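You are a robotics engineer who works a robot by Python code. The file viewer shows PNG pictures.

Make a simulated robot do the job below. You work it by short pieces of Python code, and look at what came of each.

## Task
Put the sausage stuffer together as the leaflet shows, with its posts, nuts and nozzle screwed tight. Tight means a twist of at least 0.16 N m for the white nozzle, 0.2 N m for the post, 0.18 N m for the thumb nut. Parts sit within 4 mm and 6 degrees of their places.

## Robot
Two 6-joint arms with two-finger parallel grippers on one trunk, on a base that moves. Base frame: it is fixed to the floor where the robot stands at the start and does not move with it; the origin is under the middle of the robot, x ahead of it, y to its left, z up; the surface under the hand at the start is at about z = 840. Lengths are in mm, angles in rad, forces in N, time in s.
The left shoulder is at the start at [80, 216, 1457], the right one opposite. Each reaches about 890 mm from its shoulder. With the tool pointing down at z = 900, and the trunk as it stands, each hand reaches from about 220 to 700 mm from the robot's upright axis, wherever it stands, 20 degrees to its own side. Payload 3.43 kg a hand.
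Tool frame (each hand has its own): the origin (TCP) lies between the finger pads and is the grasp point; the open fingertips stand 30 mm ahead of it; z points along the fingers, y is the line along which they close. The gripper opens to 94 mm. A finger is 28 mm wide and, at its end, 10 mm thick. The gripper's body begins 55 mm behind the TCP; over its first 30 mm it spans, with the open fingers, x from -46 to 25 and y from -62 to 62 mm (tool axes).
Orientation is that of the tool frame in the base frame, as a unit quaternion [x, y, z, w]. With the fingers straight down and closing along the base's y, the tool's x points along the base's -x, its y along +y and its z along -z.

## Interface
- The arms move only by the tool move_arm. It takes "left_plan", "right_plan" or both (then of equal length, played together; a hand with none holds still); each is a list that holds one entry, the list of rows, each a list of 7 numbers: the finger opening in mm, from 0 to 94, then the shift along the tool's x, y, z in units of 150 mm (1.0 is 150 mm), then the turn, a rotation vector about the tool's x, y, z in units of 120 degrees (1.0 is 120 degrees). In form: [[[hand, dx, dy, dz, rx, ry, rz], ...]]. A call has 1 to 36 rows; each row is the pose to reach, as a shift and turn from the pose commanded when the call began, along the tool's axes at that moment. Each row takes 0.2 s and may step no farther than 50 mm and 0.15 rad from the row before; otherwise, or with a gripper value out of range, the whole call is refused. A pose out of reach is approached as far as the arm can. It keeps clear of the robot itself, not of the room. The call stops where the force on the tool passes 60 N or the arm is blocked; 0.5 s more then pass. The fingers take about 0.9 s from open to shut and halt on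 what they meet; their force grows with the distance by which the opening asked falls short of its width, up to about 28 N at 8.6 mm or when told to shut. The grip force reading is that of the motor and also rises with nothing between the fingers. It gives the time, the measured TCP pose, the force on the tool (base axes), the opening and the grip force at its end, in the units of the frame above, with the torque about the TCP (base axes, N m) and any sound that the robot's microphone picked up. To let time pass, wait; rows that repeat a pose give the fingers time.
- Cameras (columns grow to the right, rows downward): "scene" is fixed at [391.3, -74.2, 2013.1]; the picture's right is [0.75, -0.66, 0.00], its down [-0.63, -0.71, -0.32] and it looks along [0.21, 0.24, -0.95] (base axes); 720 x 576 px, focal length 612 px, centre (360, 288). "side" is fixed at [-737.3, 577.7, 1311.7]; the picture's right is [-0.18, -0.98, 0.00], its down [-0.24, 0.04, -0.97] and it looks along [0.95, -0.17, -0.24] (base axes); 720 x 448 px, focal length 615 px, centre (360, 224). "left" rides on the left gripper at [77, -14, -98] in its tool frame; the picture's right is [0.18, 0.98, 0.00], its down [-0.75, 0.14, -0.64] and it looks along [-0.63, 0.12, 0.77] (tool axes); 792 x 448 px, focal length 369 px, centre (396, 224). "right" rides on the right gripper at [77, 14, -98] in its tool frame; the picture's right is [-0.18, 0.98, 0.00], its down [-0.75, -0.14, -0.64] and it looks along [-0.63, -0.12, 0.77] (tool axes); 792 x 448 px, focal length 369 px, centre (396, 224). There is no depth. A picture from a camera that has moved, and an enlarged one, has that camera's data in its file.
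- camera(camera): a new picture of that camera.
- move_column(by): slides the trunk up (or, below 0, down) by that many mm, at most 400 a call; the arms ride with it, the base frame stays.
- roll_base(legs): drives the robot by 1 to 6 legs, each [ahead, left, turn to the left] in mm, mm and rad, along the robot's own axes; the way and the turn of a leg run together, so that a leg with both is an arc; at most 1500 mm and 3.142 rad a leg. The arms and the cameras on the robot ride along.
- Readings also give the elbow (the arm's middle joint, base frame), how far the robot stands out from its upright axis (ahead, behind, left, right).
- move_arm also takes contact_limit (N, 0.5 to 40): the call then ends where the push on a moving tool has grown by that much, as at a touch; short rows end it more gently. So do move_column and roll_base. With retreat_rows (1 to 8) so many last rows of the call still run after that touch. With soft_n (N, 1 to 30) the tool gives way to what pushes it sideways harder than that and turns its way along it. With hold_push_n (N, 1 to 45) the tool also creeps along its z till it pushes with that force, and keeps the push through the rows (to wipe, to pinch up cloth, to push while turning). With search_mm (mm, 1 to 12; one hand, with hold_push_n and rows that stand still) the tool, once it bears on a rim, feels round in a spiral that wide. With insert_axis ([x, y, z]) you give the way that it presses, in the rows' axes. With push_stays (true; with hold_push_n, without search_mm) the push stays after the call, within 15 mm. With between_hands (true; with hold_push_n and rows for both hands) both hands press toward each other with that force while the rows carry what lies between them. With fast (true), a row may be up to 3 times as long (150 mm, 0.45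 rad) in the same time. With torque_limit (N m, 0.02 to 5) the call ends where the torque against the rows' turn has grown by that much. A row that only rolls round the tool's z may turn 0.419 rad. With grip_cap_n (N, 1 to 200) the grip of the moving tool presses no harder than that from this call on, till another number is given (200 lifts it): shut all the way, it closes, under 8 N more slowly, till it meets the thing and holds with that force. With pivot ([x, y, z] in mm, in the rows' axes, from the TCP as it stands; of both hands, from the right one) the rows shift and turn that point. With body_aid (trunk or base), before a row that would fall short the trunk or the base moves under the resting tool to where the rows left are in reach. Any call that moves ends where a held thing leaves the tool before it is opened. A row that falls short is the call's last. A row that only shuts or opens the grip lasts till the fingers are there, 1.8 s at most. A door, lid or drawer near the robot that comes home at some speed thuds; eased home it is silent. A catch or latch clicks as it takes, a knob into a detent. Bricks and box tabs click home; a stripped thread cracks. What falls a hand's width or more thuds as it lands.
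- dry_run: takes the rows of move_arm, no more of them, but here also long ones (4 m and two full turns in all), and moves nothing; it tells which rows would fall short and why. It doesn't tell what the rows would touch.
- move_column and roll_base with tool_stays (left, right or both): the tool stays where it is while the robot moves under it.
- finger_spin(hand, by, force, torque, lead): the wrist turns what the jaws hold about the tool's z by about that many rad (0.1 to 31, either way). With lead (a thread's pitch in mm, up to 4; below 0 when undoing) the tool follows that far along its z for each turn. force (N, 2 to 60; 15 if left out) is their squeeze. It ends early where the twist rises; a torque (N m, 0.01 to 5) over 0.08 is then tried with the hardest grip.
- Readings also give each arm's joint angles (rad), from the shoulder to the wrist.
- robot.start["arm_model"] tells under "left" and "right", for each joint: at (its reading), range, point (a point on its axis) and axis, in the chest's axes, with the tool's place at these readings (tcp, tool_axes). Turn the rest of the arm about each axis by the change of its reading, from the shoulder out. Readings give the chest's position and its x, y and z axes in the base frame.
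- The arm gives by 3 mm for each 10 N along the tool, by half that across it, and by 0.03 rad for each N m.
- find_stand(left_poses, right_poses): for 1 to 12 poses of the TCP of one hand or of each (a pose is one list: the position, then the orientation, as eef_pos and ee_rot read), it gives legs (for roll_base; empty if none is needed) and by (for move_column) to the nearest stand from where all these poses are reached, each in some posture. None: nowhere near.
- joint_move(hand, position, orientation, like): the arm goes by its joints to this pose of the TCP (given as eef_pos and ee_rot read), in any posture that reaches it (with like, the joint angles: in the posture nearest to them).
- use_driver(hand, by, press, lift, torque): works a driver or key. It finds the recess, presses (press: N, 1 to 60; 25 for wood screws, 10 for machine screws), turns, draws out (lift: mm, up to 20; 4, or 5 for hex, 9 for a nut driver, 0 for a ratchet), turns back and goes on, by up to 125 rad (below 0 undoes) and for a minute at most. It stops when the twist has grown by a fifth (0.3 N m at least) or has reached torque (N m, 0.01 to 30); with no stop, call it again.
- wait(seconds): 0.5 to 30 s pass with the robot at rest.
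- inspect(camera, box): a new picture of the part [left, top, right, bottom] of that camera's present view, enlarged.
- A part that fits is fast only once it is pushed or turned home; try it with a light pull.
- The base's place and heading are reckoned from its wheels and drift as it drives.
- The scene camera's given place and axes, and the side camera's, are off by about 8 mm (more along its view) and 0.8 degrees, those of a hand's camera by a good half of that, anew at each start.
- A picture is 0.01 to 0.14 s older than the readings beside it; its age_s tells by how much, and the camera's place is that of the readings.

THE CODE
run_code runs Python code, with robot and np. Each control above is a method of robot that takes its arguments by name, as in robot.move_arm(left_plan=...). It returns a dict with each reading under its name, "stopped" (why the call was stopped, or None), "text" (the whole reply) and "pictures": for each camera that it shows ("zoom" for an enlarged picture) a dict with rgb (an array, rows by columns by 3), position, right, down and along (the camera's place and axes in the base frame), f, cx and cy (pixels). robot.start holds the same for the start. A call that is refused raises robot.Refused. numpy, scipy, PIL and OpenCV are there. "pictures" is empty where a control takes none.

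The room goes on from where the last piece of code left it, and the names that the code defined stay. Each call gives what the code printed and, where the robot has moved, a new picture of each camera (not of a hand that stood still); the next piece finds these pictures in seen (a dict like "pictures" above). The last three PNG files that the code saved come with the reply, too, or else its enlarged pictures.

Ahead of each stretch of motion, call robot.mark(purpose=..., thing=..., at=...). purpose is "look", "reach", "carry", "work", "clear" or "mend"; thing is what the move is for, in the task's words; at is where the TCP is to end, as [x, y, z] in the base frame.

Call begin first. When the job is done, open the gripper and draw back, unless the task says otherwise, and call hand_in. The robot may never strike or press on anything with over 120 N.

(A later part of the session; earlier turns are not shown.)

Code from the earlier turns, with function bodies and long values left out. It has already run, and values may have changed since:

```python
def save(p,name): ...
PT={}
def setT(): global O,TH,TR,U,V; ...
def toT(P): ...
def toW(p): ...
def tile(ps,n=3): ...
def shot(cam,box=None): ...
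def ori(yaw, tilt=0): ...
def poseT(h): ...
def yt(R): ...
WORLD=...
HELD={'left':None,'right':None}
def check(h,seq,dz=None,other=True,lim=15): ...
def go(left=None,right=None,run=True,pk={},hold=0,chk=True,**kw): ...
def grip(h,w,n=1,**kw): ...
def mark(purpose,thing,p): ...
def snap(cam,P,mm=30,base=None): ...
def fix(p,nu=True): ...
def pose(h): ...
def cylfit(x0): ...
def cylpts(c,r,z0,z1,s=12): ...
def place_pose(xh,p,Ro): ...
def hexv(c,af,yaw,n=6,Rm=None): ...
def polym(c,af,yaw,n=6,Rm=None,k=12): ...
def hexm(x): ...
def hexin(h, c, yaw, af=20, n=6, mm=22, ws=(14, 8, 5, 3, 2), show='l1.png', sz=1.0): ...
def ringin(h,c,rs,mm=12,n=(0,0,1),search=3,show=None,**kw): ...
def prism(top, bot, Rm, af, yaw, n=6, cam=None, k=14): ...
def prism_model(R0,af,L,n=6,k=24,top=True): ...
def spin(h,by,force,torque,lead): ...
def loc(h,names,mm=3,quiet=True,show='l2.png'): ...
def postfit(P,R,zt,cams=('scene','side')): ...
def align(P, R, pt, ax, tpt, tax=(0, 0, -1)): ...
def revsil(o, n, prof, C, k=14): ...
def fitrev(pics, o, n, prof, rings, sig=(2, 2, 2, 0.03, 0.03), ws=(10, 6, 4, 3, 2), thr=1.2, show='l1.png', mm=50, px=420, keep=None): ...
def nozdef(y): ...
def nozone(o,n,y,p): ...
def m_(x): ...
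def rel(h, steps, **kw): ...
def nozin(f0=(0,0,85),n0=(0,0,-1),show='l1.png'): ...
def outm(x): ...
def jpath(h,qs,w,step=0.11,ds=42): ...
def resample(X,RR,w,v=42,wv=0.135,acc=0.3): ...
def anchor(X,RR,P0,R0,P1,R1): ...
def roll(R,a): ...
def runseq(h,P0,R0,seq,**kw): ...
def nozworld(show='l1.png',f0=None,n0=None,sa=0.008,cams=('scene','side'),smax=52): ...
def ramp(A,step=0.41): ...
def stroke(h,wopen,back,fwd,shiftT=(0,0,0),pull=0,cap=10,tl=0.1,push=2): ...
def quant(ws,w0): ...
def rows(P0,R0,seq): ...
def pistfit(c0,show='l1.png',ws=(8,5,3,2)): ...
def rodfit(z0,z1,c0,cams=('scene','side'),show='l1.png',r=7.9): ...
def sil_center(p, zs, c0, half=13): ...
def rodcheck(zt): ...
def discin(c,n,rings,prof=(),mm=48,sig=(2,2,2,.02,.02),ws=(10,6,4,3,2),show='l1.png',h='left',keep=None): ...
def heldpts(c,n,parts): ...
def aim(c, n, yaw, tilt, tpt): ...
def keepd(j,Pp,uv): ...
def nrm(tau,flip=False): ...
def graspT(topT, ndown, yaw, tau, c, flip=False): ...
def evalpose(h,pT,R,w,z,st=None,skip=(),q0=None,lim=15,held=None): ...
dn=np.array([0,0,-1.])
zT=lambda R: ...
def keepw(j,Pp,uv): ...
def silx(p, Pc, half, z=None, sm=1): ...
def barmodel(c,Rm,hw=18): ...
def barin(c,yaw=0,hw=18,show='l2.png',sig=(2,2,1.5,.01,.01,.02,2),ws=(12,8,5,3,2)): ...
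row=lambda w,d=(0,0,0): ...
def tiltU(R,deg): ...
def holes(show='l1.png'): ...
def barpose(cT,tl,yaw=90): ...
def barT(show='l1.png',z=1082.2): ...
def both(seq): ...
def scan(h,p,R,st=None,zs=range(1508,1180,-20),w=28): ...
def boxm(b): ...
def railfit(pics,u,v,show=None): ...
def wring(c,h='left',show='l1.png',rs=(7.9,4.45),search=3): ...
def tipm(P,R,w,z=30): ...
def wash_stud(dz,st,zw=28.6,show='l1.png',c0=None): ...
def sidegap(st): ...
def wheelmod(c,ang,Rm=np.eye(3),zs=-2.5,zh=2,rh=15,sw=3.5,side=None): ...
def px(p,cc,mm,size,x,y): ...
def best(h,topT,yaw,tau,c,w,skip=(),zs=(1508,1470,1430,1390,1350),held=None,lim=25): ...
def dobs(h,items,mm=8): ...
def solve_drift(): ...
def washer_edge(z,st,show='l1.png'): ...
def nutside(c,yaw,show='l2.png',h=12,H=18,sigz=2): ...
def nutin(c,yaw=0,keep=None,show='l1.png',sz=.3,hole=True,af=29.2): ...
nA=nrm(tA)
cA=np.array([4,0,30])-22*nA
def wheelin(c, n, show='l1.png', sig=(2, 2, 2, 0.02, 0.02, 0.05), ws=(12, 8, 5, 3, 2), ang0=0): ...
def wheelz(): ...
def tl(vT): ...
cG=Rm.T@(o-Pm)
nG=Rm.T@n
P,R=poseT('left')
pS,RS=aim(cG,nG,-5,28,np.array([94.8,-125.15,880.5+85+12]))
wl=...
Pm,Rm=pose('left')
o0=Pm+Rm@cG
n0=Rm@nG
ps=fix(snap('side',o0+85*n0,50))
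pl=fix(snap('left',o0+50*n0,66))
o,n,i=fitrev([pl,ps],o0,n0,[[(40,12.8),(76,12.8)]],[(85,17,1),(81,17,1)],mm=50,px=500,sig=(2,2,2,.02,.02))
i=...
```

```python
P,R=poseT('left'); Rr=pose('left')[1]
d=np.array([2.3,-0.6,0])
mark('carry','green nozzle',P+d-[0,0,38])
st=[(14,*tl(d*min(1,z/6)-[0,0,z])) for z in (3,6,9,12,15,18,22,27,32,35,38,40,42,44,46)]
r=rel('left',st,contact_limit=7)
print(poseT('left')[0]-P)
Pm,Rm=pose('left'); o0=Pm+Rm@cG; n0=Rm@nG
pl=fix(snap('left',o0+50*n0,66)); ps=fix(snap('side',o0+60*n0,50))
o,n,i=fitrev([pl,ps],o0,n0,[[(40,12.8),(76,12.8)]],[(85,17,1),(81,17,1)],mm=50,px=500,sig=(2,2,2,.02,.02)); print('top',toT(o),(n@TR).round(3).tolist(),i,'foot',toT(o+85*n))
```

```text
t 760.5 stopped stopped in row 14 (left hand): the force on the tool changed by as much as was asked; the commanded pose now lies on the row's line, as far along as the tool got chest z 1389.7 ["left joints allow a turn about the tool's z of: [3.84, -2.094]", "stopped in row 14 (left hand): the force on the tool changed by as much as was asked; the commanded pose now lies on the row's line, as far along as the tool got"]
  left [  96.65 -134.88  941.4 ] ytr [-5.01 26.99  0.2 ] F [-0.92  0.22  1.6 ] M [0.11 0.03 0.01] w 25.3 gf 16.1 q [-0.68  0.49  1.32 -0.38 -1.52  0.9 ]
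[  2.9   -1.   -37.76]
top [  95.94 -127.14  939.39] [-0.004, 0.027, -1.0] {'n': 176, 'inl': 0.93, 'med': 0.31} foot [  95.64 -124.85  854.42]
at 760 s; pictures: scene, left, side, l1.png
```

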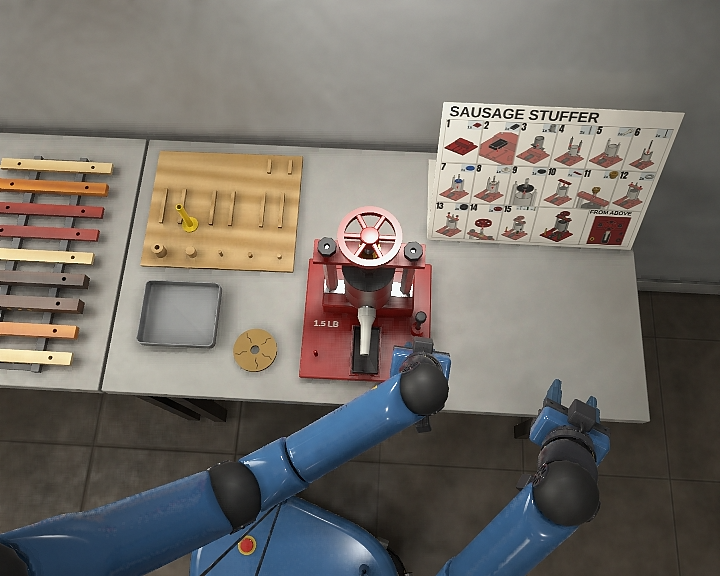

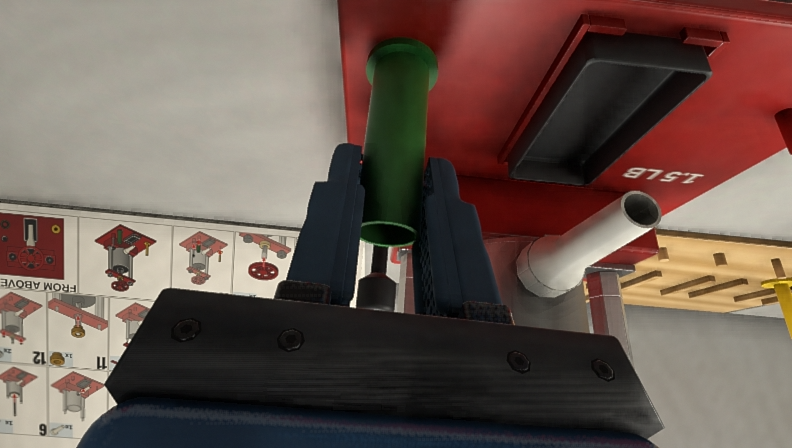

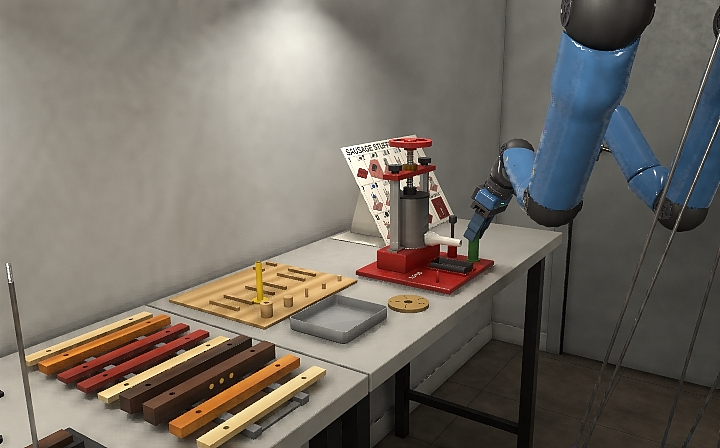

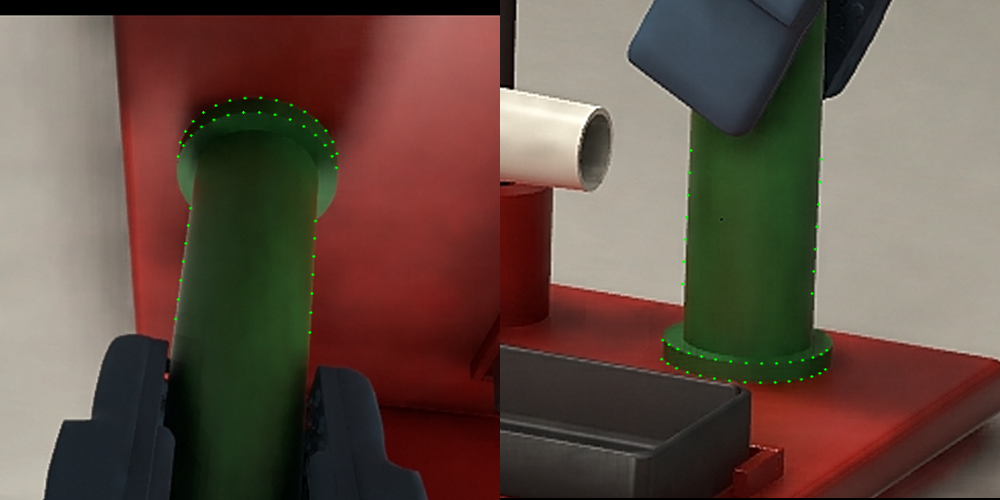

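```python
HELD['left']=None
WORLD['grn']=('c',95.5,-125.3,13,854,940); WORLD['grnf']=('c',95.5,-125,17,854,859)
cY=cA-6*nA
gY,RY=graspT(toT(PT['yel']),dn,0,28,cY); print(gY,evalpose('left',gY,RY,30,1389,lim=30))
P,R=poseT('left')
mark('clear','green nozzle',P+[0,-14,42])
r=grip('left',43)
P,R=poseT('left')
wl=[(P+[-1,-14,42],None,43,22),(P+[-45,-20,62],None,43),((-120,-120,1005),ori(-2,30),36),((-355,85,995),RY,30),(gY+[0,-9,38],RY,30,25)]
seq=go(left=wl,run=False,pk=dict(blend=40)); bb=check('left',seq['left'][4:],lim=40)
assert min(v[0] for v in bb.values())>8
mark('reach','yellow nozzle',gY)
r=go(left=wl,pk=dict(blend=40),chk=False)
Pm,Rm=loc('left',['yel'])
pl=fix(snap('left',PT['yel']+[0,0,-40],62)); ps=fix(snap('side',PT['yel']+[0,0,-45],50))
PY=[[(6,6.25),(74,6.25)]]
o,n,i=fitrev([pl,ps],PT['yel'],dn,PY,[(0,6.25,0)],mm=56,px=520,sig=(2,2,2,.02,.02)); print(toT(o),(n@TR).round(3).tolist(),i)
```

```text
[-379.94  127.69  931.02] (np.float64(0.0), np.float64(0.74), array([ 0.39,  0.51,  1.24,  0.02, -1.26, -0.05]), {'yel': 8.5})
t 761.2 stopped None chest z 1389.8 ["left joints allow a turn about the tool's z of: [3.84, -2.094]"]
  left [  95.21 -136.41  939.6 ] ytr [-5.01 26.99  0.2 ] F [ 0.07 -0.5   0.4 ] M [ 0.01 -0.    0.01] w 42.3 gf 0.1 q [-0.68  0.48  1.32 -0.38 -1.52  0.9 ]
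left 19 rows; ikerr 0.0 margins [1.17 1.27 0.51 2.48 0.24 2.1 ] qend [ 0.4   0.5   1.38  0.02 -1.39 -0.05] near {'grn': (7.5, 0), 'yel': (14.7, 18)}
every row is in reach
left 15 rows; ikerr 0.0 margins [1.25 1.27 0.51 2.49 0.24 2.25] qend [ 0.4   0.5   1.38  0.02 -1.39 -0.05] near {'nozzle': (37.9, 1), 'yel': (14.7, 14)}
t 765.5 stopped None chest z 1389.8 ["left joints allow a turn about the tool's z of: [2.967, -2.967]"]
  left [-379.04  122.02  968.3 ] ytr [-0.36 27.76 -0.23] F [ 0.36  0.21 -0.1 ] M [ 0.01 -0.01  0.02] w 30.4 gf 0.1 q [ 0.39  0.51  1.36  0.03 -1.39 -0.05]
loc ['yel'] err mm [ 0. -0.] -> [-378.75  121.45  967.32] [-0.17 27.8  -0.12]
[-379.95  138.25  930.58] [-0.004, -0.002, -1.0] {'n': 167, 'inl': 0.78, 'med': 0.46}
at 765 s; pictures: scene, left, side, l2.png, l1.png
```

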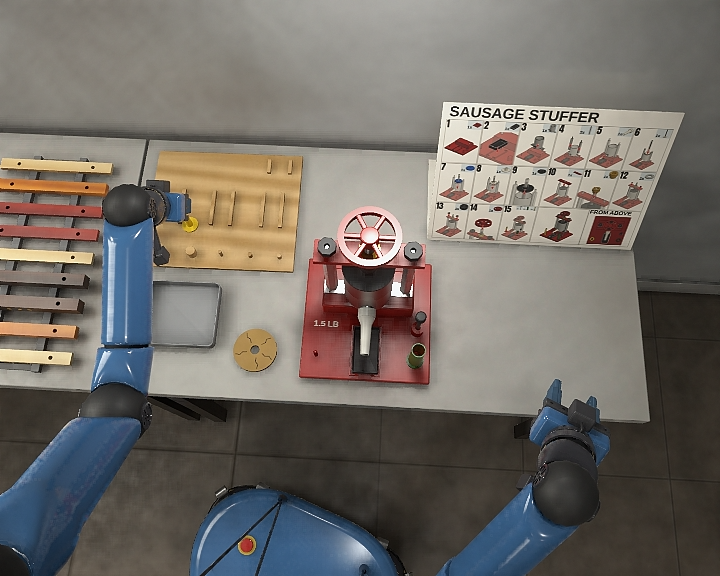

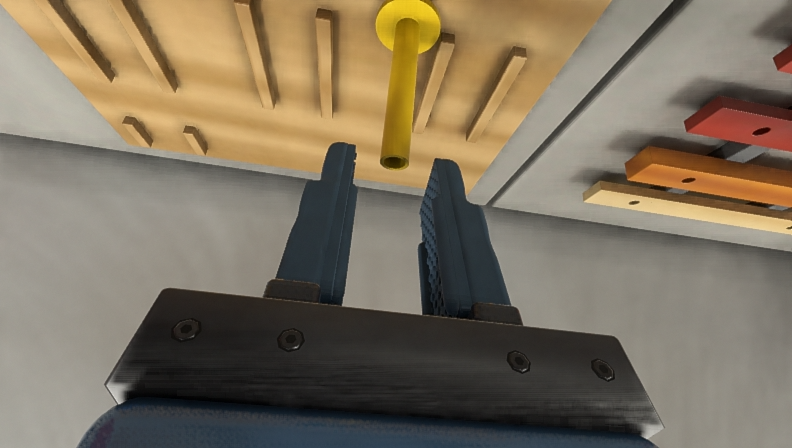

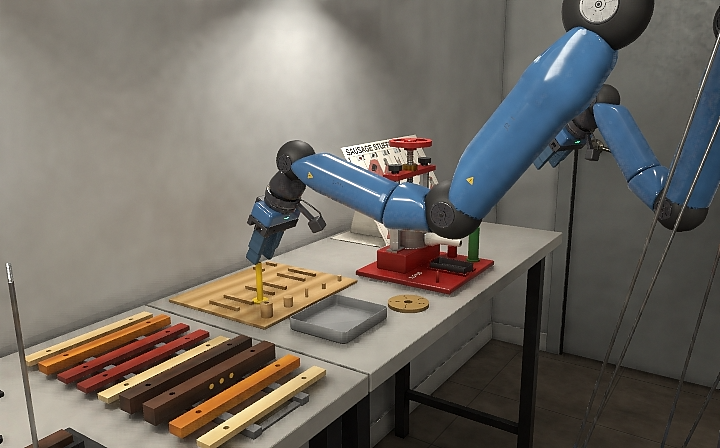

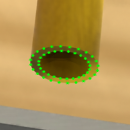

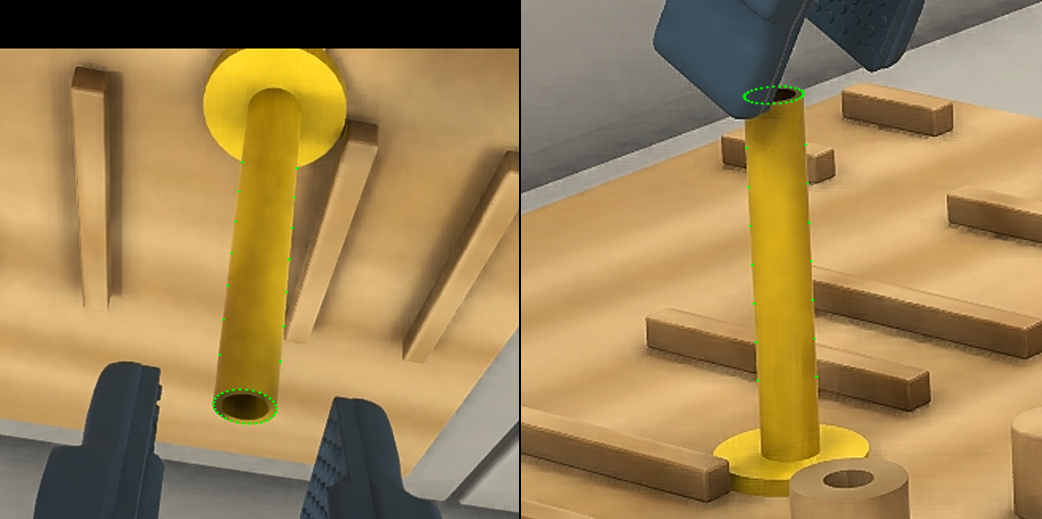

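```python
r=go(left=[(gY,RY,30,25)])
Pm,Rm=loc('left',['yel'])
c1,n1=discin(cY,nA,[(0,6.25,0)],PY,mm=55)
print(Rm.T@(PT['yel']-Pm))
```

```text
left 4 rows; ikerr 0.0 margins [1.47 1.65 0.99 2.84 0.64 2.95] qend [ 0.4   0.51  1.24  0.02 -1.26 -0.05] near {'yel': (7.9, 1)}
t 766.5 stopped None chest z 1389.8 ["left joints allow a turn about the tool's z of: [2.967, -2.967]"]
  left [-381.29  128.07  933.2 ] ytr [-0.36 27.76 -0.23] F [0.43 0.42 0.  ] M [-0.01  0.    0.  ] w 30.4 gf 0.0 q [ 0.4   0.52  1.24  0.03 -1.27 -0.05]
loc ['yel'] err mm [0. 0.] -> [-380.14  128.35  931.63] [-0.2  27.83 -0.17]
in tool [-8.47 -0.23  5.71] axis [0.555, -0.003, 0.832] {'n': 84, 'inl': 0.68, 'med': 0.61}
[-8.29 -0.16  5.49]
at 767 s; pictures: scene, left, side, l2.png, l1.png
```

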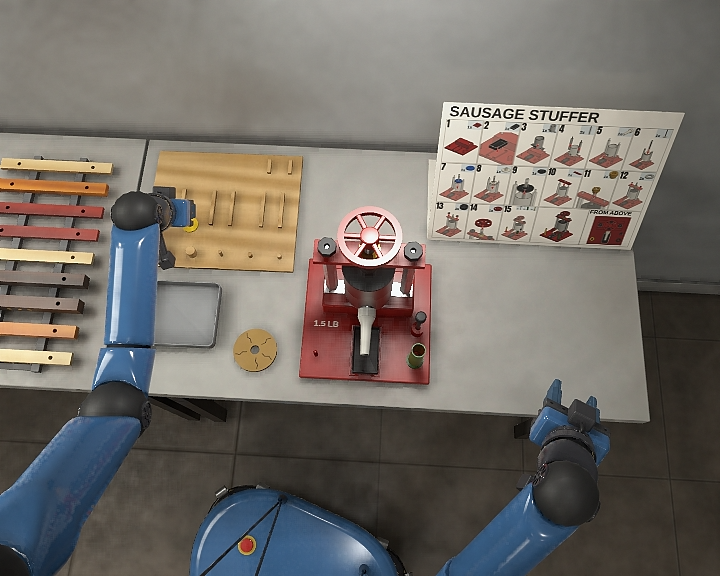

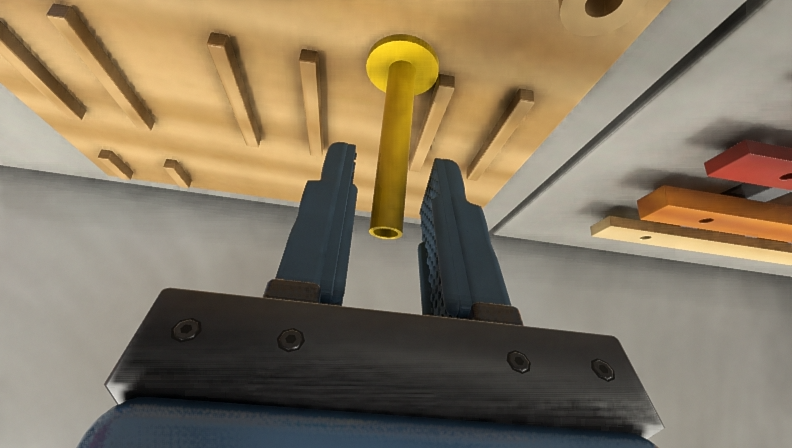

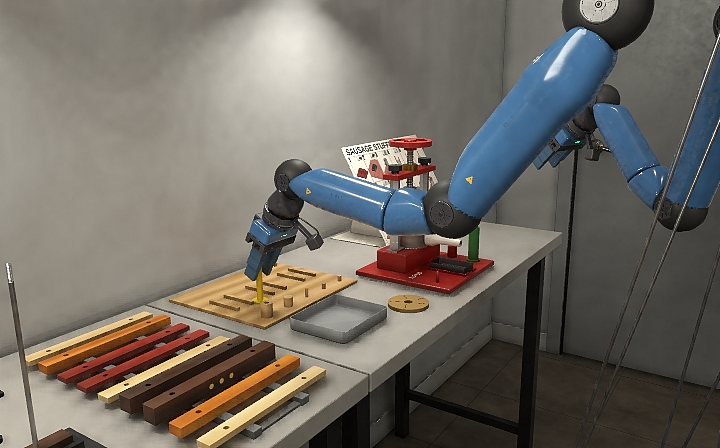

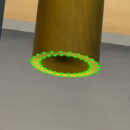

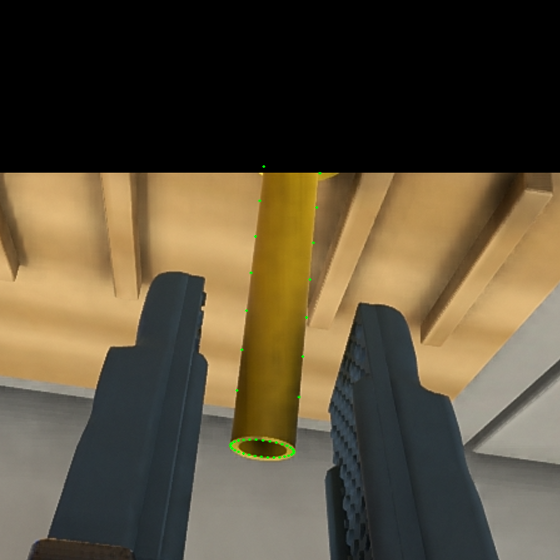

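```python
r=grip('left',2,grip_cap_n=7)
r=grip('left',2,grip_cap_n=18)
Pm,Rm=pose('left')
pl=fix(snap('left',PT['yel']+[0,0,-45],62)); ps=fix(snap('side',PT['yel']+[0,0,-55],50))
o,n,i=fitrev([pl,ps],PT['yel'],dn,[[(40,6.2),(74,6.2)]],[(85,17,1),(81.5,17,1)],mm=56,px=520,sig=(2,2,2,.01,.01)); print(toT(o),(n@TR).round(3).tolist(),i)
cY=Rm.T@(o-Pm); nY=Rm.T@n; print(cY,nY)
for k in('yel','yelf'): WORLD.pop(k,None)
WORLD['bpeg2']=('c',-380,138.2,4,845,876)
HELD['left']=heldpts(cY,nY,[(6.3,0,81),(17,81,85)])
for y in (0,-15,-30):
    p,R=aim(cY,nY,y,28,np.array([-94.8,-124.5,939.3])); print(y,evalpose('left',p,R,30,1389,lim=30),evalpose('left',p+[0,0,38],R,26,1389,lim=30))
P,R=poseT('left')
pS,RS=aim(cY,nY,-15,28,np.array([-94.8,-124.5,880.3+85+12])); print(pS,yt(RS))
wl=[(P+[0,0,62],None,2,16),((-125,-110,1008),ori(-14,30),2),(pS,RS,2,25)]
seq=go(left=wl,run=False,pk=dict(blend=22)); _=check('left',seq['left'][5:],lim=40)
```

```text
t 768.4 stopped None chest z 1389.8 ["left joints allow a turn about the tool's z of: [2.967, -2.967]"]
  left [-379.31  127.89  933.7 ] ytr [ 0.19 27.86 -0.15] F [-0.08 -0.49  0.5 ] M [ 0.02 -0.01 -0.02] w 12.1 gf 8.8 q [ 0.4   0.52  1.24  0.02 -1.27 -0.04]
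t 769.0 stopped None chest z 1389.8 ["left joints allow a turn about the tool's z of: [2.967, -2.967]"]
  left [-379.24  127.96  933.7 ] ytr [ 0.19 27.86 -0.15] F [0.5  0.49 1.8 ] M [-0.02  0.04  0.01] w 11.9 gf 16.1 q [ 0.39  0.52  1.24  0.02 -1.27 -0.04]
[-379.97  137.07  930.91] [0.004, 0.024, -1.0] {'n': 175, 'inl': 0.77, 'med': 0.52}
[-6.75  0.53  6.14] [ 0.45 -0.    0.89]
0 (np.float64(0.0), np.float64(0.37), array([-0.42,  0.1 ,  1.89, -0.32, -1.64,  0.69]), {}) (np.float64(0.0), np.float64(0.26), array([-0.42,  0.13,  1.97, -0.32, -1.75,  0.65]), {})
-15 (np.float64(0.0), np.float64(0.44), array([-0.36,  0.06,  1.94, -0.2 , -1.57,  0.41]), {}) (np.float64(0.0), np.float64(0.32), array([-0.36,  0.09,  2.02, -0.2 , -1.69,  0.38]), {})
-30 (np.float64(0.0), np.float64(0.47), array([-0.29,  0.04,  1.96, -0.05, -1.53,  0.1 ]), {}) (np.float64(0.0), np.float64(0.35), array([-0.29,  0.07,  2.04, -0.05, -1.65,  0.1 ]), {})
[ -96.56 -133.12  979.78] [-15.    26.52   0.07]
left 16 rows; ikerr 0.0 margins [1.47 1.24 0.49 2.67 0.32 2.62] qend [-0.36  0.09  2.02 -0.2  -1.68  0.38] near {'table': (14.2, 0), 'board': (7.5, 0), 'rail5': (-0.6, 0), 'bpeg2': (1.5, 1)}
every row is in reach
left 11 rows; ikerr 0.0 margins [1.51 1.24 0.49 2.67 0.32 2.62] qend [-0.36  0.09  2.02 -0.2  -1.68  0.38] near {'bpeg': (35.3, 0), 'ypeg': (15.4, 10), 'plate': (37.8, 10)}
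at 769 s; pictures: scene, left, side, l1.png
```

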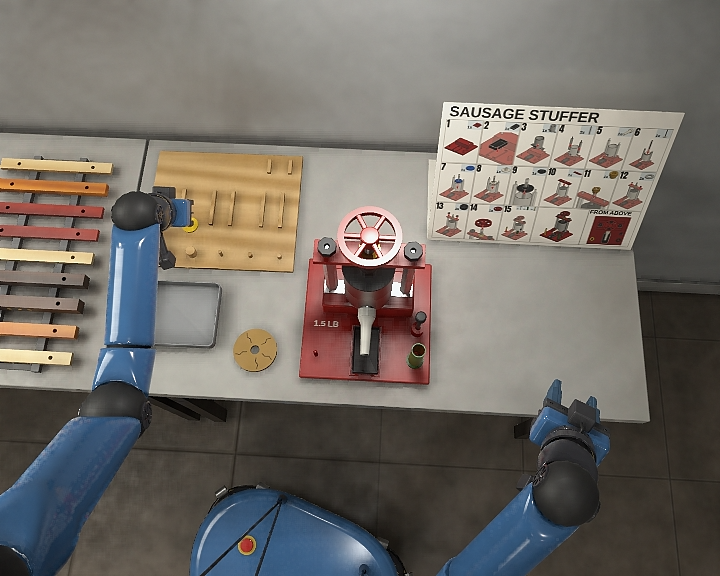

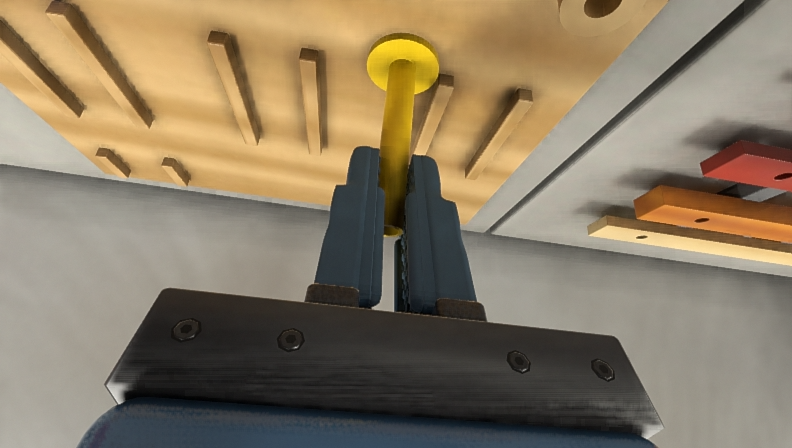

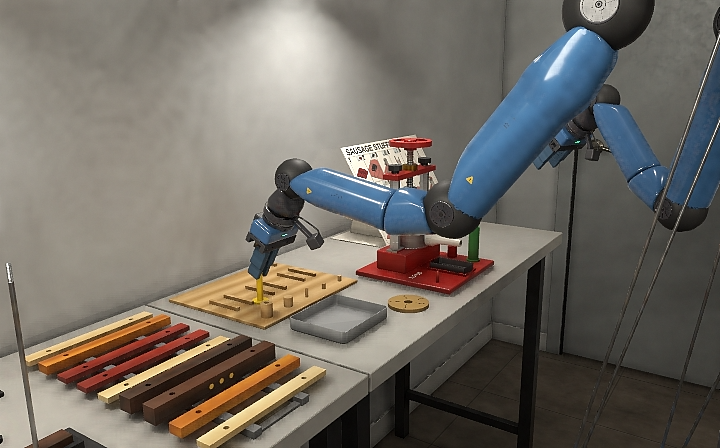

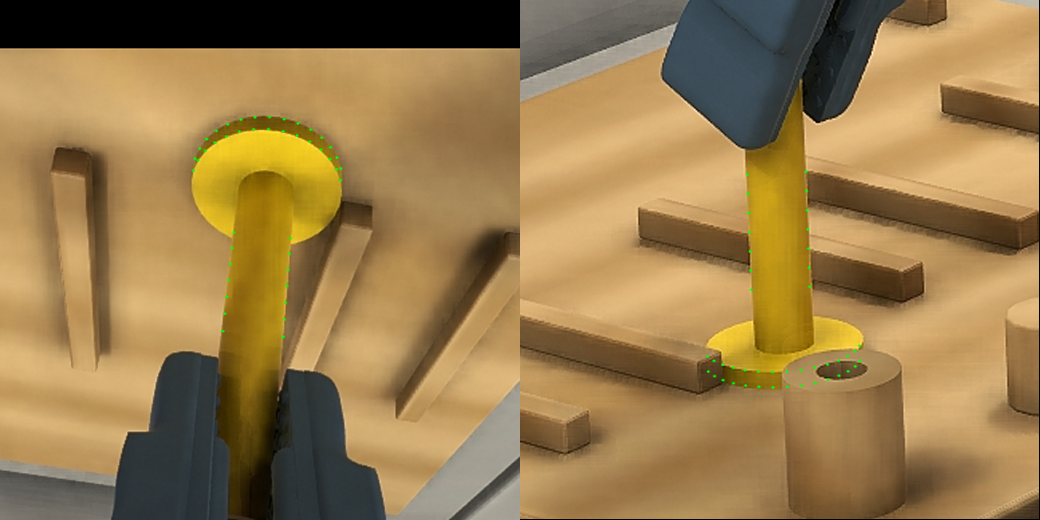

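```python
cY=Rm.T@(toW((-379.8,138.3,930.8))-Pm); nY=Rm.T@dn; print(cY,nY)
HELD['left']=heldpts(cY,nY,[(6.3,0,81),(17,81,85)])
pS,RS=aim(cY,nY,-15,28,np.array([-94.8,-124.5,880.3+85+12])); print(pS,yt(RS))
wl=[(P+[0,0,62],None,2,16),((-125,-110,1008),ori(-14,30),2),(pS,RS,2,25)]
mark('carry','yellow nozzle',pS-[0,0,38])
r=go(left=wl,pk=dict(blend=22))
Pm,Rm=pose('left'); o0=Pm+Rm@cY; n0=Rm@nY
pl=fix(snap('left',o0+65*n0,55)); ps=fix(snap('side',o0+85*n0,50))
save(pl,'l2.png'); save(ps,'l3.png')
```

```text
[-7.79  0.36  6.82] [0.47 0.   0.88]
[ -97.07 -134.32  979.68] [-15.    27.9   -0.19]
left 16 rows; ikerr 0.0 margins [1.47 1.23 0.49 2.66 0.33 2.61] qend [-0.36  0.08  2.03 -0.2  -1.66  0.39] near {'table': (14.5, 0), 'board': (7.8, 0), 'rail5': (-0.7, 0), 'bpeg2': (2.1, 1)}
t 772.6 stopped None chest z 1389.8 ["left joints allow a turn about the tool's z of: [3.316, -2.618]"]
  left [ -99.25 -135.14  977.3 ] ytr [-15.06  28.06  -0.17] F [-0.77  0.5   0.3 ] M [-0.03 -0.03 -0.02] w 11.6 gf 15.7 q [-0.36  0.07  2.03 -0.2  -1.65  0.38]
at 773 s; pictures: scene, left, side, l2.png, l3.png
```

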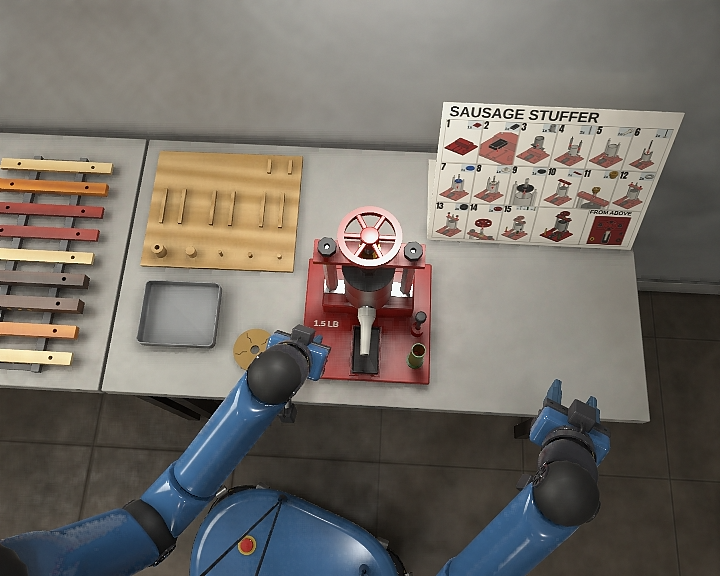

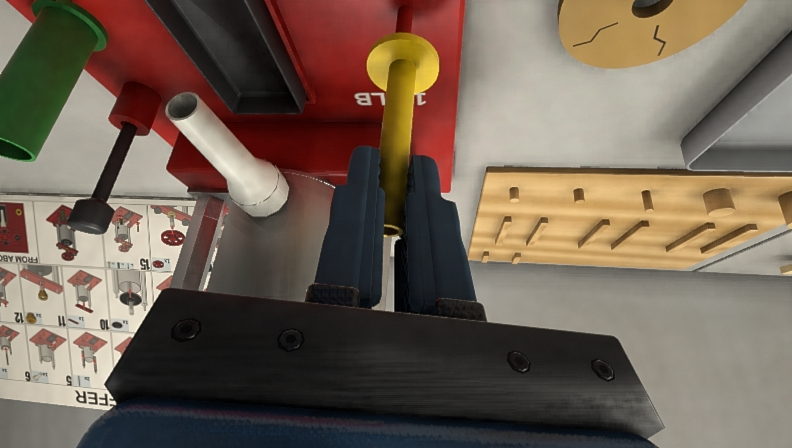

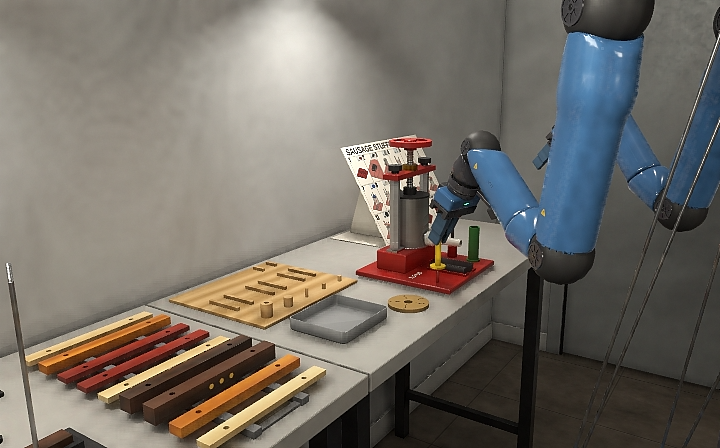

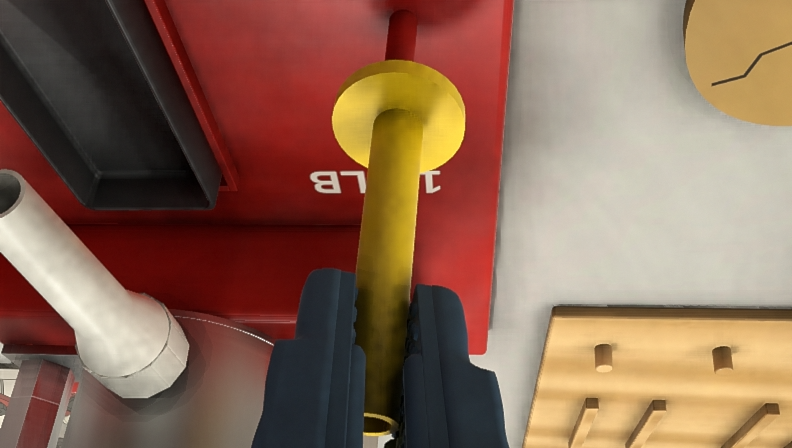

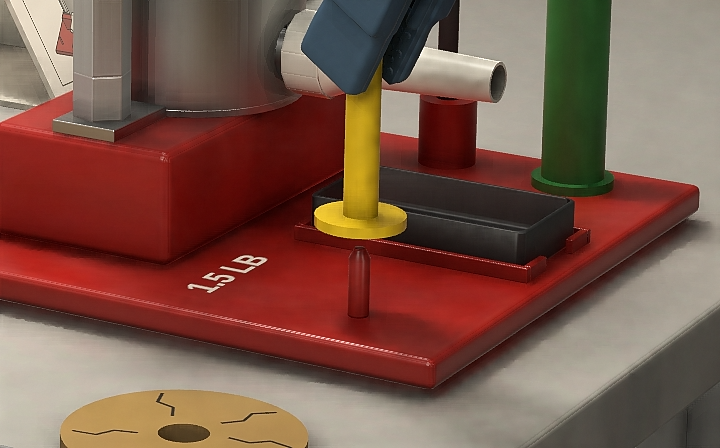

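```python
o,n,i=fitrev([pl,ps],o0,n0,[[(42,6.1),(76,6.1)]],[(85,17,1),(81,17,0)],mm=40,px=500,sig=(2,2,2,.015,.015)); print('top',toT(o),(n@TR).round(3).tolist(),i,'foot',toT(o+85*n))
for rp in (3.6,3.9):
    op,np_,i=fitrev([pl,ps],PT['ypeg'],dn,[[(7,rp),(22,rp)]],[],mm=20,px=450,sig=(2,2,.01,.001,.001),show='l2.png'); print('peg',toT(op),i)
```

```text
top [ -95.71 -125.31  974.14] [-0.003, -0.001, -1.0] {'n': 230, 'inl': 0.84, 'med': 0.34} foot [ -95.99 -125.37  889.14]
peg [ -94.09 -124.69  879.76] {'n': 55, 'inl': 0.65, 'med': 0.68}
peg [ -94.3  -124.72  879.76] {'n': 54, 'inl': 0.94, 'med': 0.14}
at 773 s; pictures: l1.png, l2.png
```

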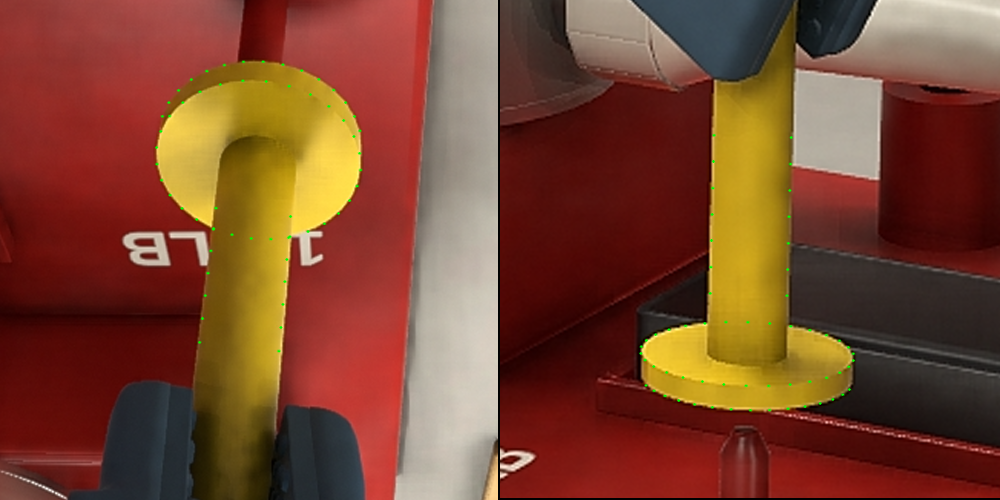

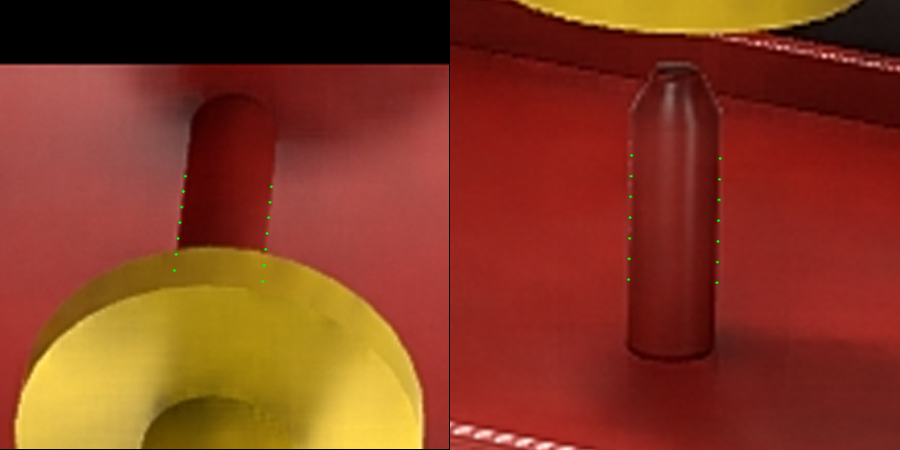

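```python
P,R=poseT('left'); Rr=pose('left')[1]
d=np.array([1.4,0.6,0])
mark('carry','yellow nozzle',P+d-[0,0,35])
st=[(2,*tl(d*min(1,z/5)-[0,0,z])) for z in (2.5,5,8,11,14,18,23,28,32,35,37,39,41,43)]
r=rel('left',st,contact_limit=7)
print(poseT('left')[0]-P)
Pm,Rm=pose('left'); o0=Pm+Rm@cY; n0=Rm@nY
pl=fix(snap('left',o0+60*n0,60)); ps=fix(snap('side',o0+60*n0,50))
o,n,i=fitrev([pl,ps],o0,n0,[[(42,6.1),(76,6.1)]],[(85,17,1),(81,17,0)],mm=40,px=500,sig=(2,2,2,.015,.015)); print('top',toT(o),(n@TR).round(3).tolist(),i,'foot',toT(o+85*n))
```

```text
t 775.8 stopped stopped in row 13 (left hand): the force on the tool changed by as much as was asked; the commanded pose now lies on the row's line, as far along as the tool got chest z 1389.7 ["left joints allow a turn about the tool's z of: [3.316, -2.443]", "stopped in row 13 (left hand): the force on the tool changed by as much as was asked; the commanded pose now lies on the row's line, as far along as the tool got"]
  left [ -97.98 -135.59  940.9 ] ytr [-15.19  27.93  -0.1 ] F [-0.35  0.92  0.4 ] M [0.03 0.04 0.  ] w 11.6 gf 16.2 q [-0.37  0.04  1.95 -0.2  -1.54  0.41]
[  1.52  -0.23 -36.13]
top [ -93.77 -125.69  938.83] [-0.008, 0.001, -1.0] {'n': 228, 'inl': 0.85, 'med': 0.33} foot [ -94.43 -125.62  853.84]
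at 776 s; pictures: scene, left, side, l1.png
```

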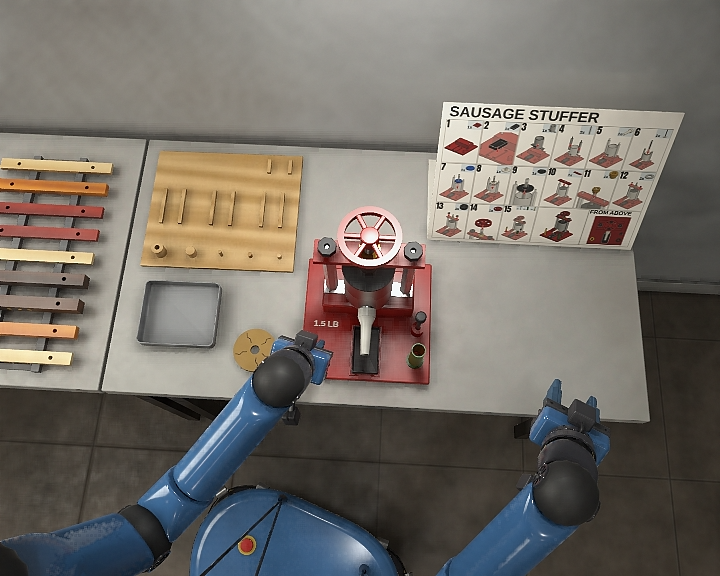

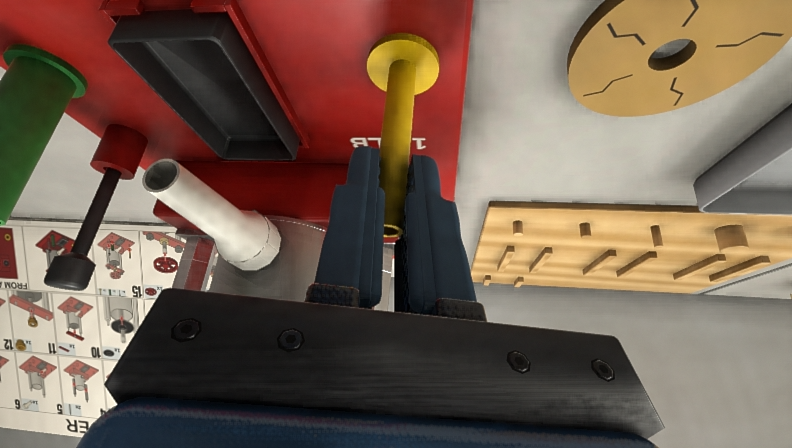

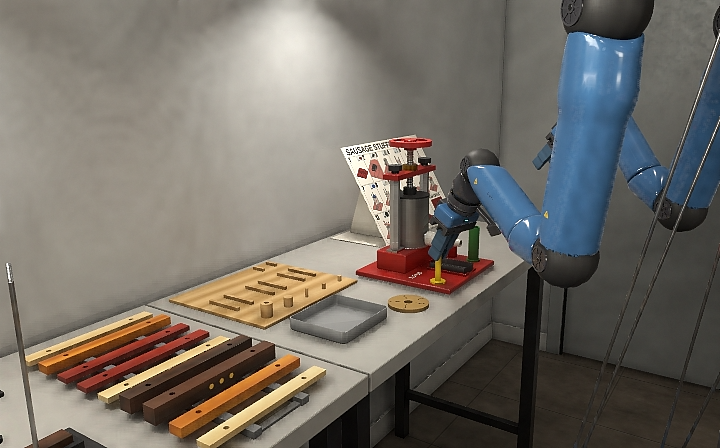

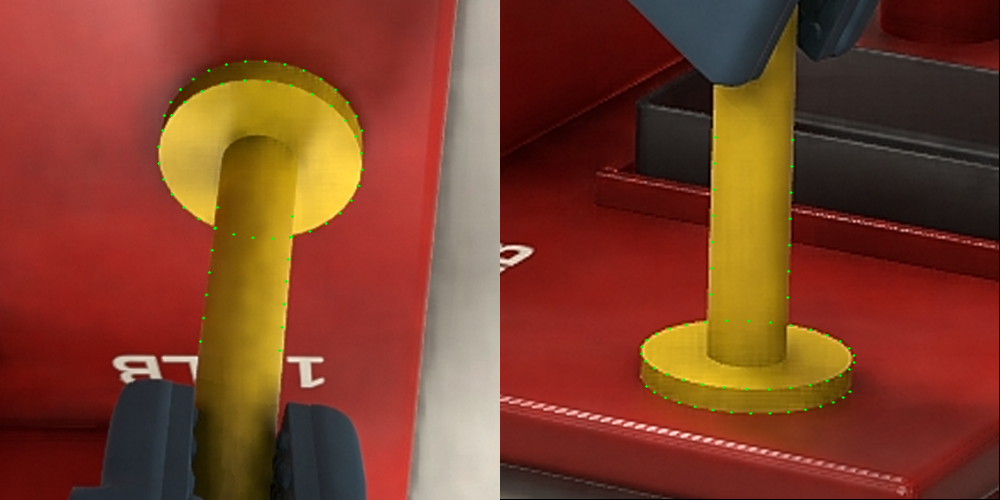

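```python
HELD['left']=None
WORLD['yel']=('c',-94.4,-125,6.3,854,940); WORLD['yelf']=('c',-94.4,-125,17,854,859)
P,R=poseT('left')
end=(-215,-205,1040)
print(evalpose('left',end,ori(-25,45),60,1389))
mark('clear','yellow nozzle',end)
r=grip('left',34)
P,R=poseT('left')
wl=[(P+[-5,-18,42],None,36,22),(end,ori(-25,45),60)]
seq=go(left=wl,run=False,pk=dict(blend=25)); bb=check('left',seq['left'],lim=40)
assert min(v[0] for v in bb.values())>6
r=go(left=wl,pk=dict(blend=25),chk=False)
save(fix(snap('side',toW((0,-40,1000)),175)),'l1.png'); save(fix(snap('scene',toW((0,-45,950)),150)),'l2.png')
```

```text
(np.float64(0.0), np.float64(0.01), array([-0.11, -0.4 ,  2.55, -0.02, -1.37,  0.02]), {})
t 776.6 stopped None chest z 1389.8 ["left joints allow a turn about the tool's z of: [3.316, -2.443]"]
  left [ -97.91 -135.66  940.5 ] ytr [-15.19  27.93  -0.1 ] F [ 0.14 -0.43 -0.4 ] M [0.04 0.03 0.01] w 33.6 gf 0.1 q [-0.37  0.04  1.95 -0.2  -1.54  0.41]
left 8 rows; ikerr 0.0 margins [1.49 0.75 0.01 2.65 0.34 2.59] qend [-0.11 -0.4   2.55 -0.02 -1.37  0.02] near {'yel': (10.8, 0)}
every row is in reach
left 8 rows; ikerr 0.0 margins [1.49 0.75 0.01 2.65 0.34 2.59] qend [-0.11 -0.4   2.55 -0.02 -1.37  0.02] near {'ypeg': (36.6, 0), 'yel': (10.8, 0)}
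t 778.6 stopped None chest z 1389.8 ["left joints allow a turn about the tool's z of: [2.967, -2.967]"]
  left [-214.59 -204.95 1043.1 ] ytr [-25.14  44.9   -0.22] F [-0.64 -0.63 -0.3 ] M [0.03 0.01 0.  ] w 59.6 gf 0.2 q [-0.11 -0.39  2.56 -0.01 -1.39  0.02]
at 779 s; pictures: scene, left, side, l1.png, l2.png
```

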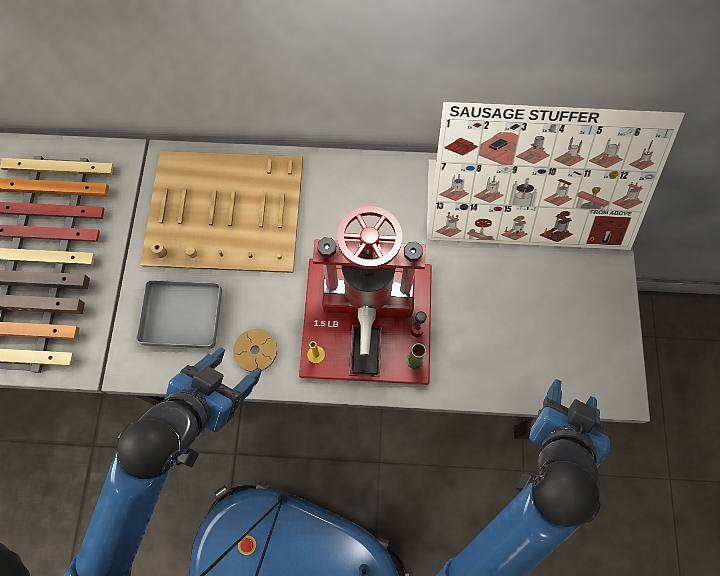

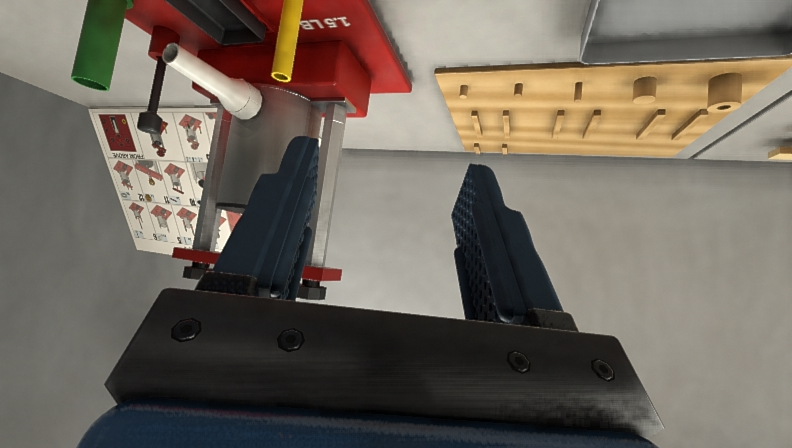

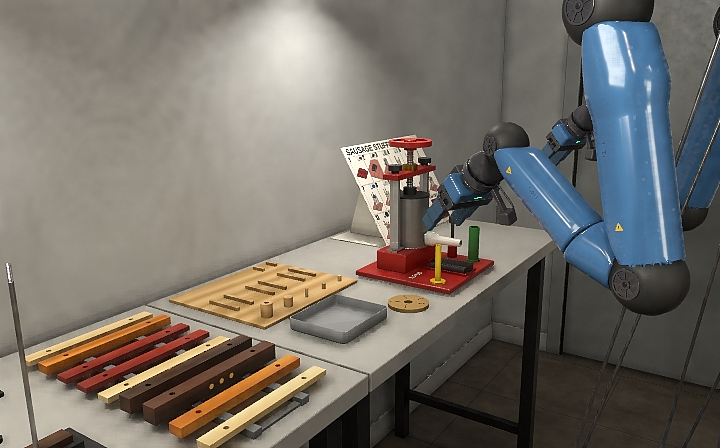

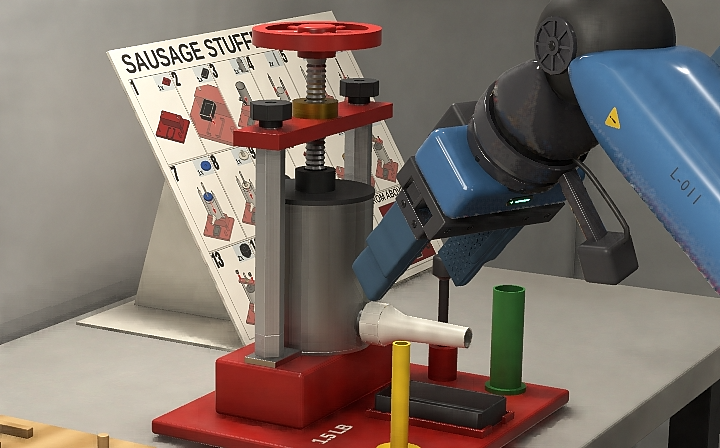

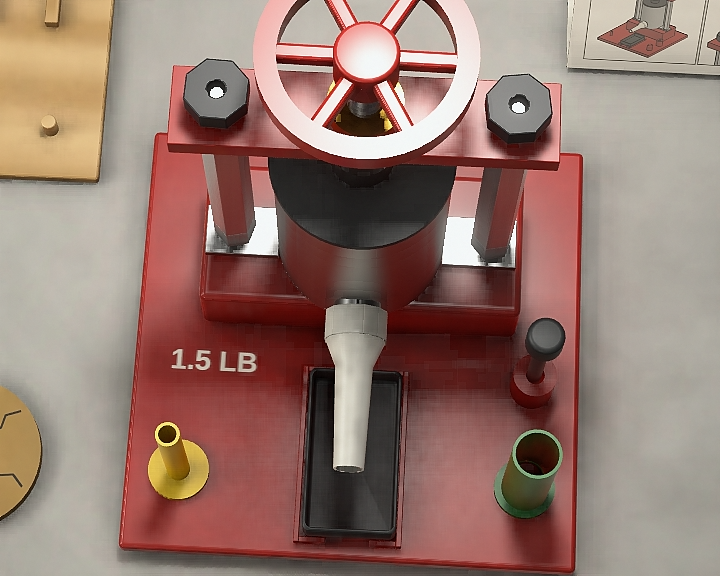

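```python
def fit3(top,prof,rings,cams,name):
    o0=toW(top); ps_=[fix(snap(c,o0+[0,0,-40],55)) for c in cams]
    o,n,i=fitrev(ps_,o0,dn,prof,rings,mm=55,px=380,sig=(3,3,2,.04,.04),show=name); print(toT(o),'lean deg',round(np.degrees(np.arccos(-n[2])),2),(n@TR).round(3).tolist(),i)
fit3((97.9,-68.1,959.5),[[(5,10),(16,10)],[(26,4),(70,4)]],[(17,10,1)],['left','scene','side'],'l1.png')
fit3((95.3,-125.1,939.3),[[(6,12.8),(74,12.8)]],[(0,12.8,0),(85,17,1)],['left','scene','side'],'l2.png')
fit3((-94.6,-124.8,939.3),[[(6,6.1),(74,6.1)]],[(0,6.1,0),(81,17,1)],['left','scene','side'],None)
s0=robot.start['pictures']['scene']['rgb']; s1=shot('scene')['rgb']
save(tile([s0,s1],2),'l3.png')
```

```text
[ 97.14 -68.23 959.76] lean deg 0.62 [-0.006, -0.009, -1.0] {'n': 236, 'inl': 0.5, 'med': 1.02}
[  96.97 -125.67  939.16] lean deg 1.08 [-0.019, 0.002, -1.0] {'n': 311, 'inl': 0.48, 'med': 1.06}
[ -93.8  -125.07  939.1 ] lean deg 1.12 [-0.019, -0.006, -1.0] {'n': 317, 'inl': 0.52, 'med': 0.91}
at 779 s; pictures: l1.png, l2.png, l3.png
```

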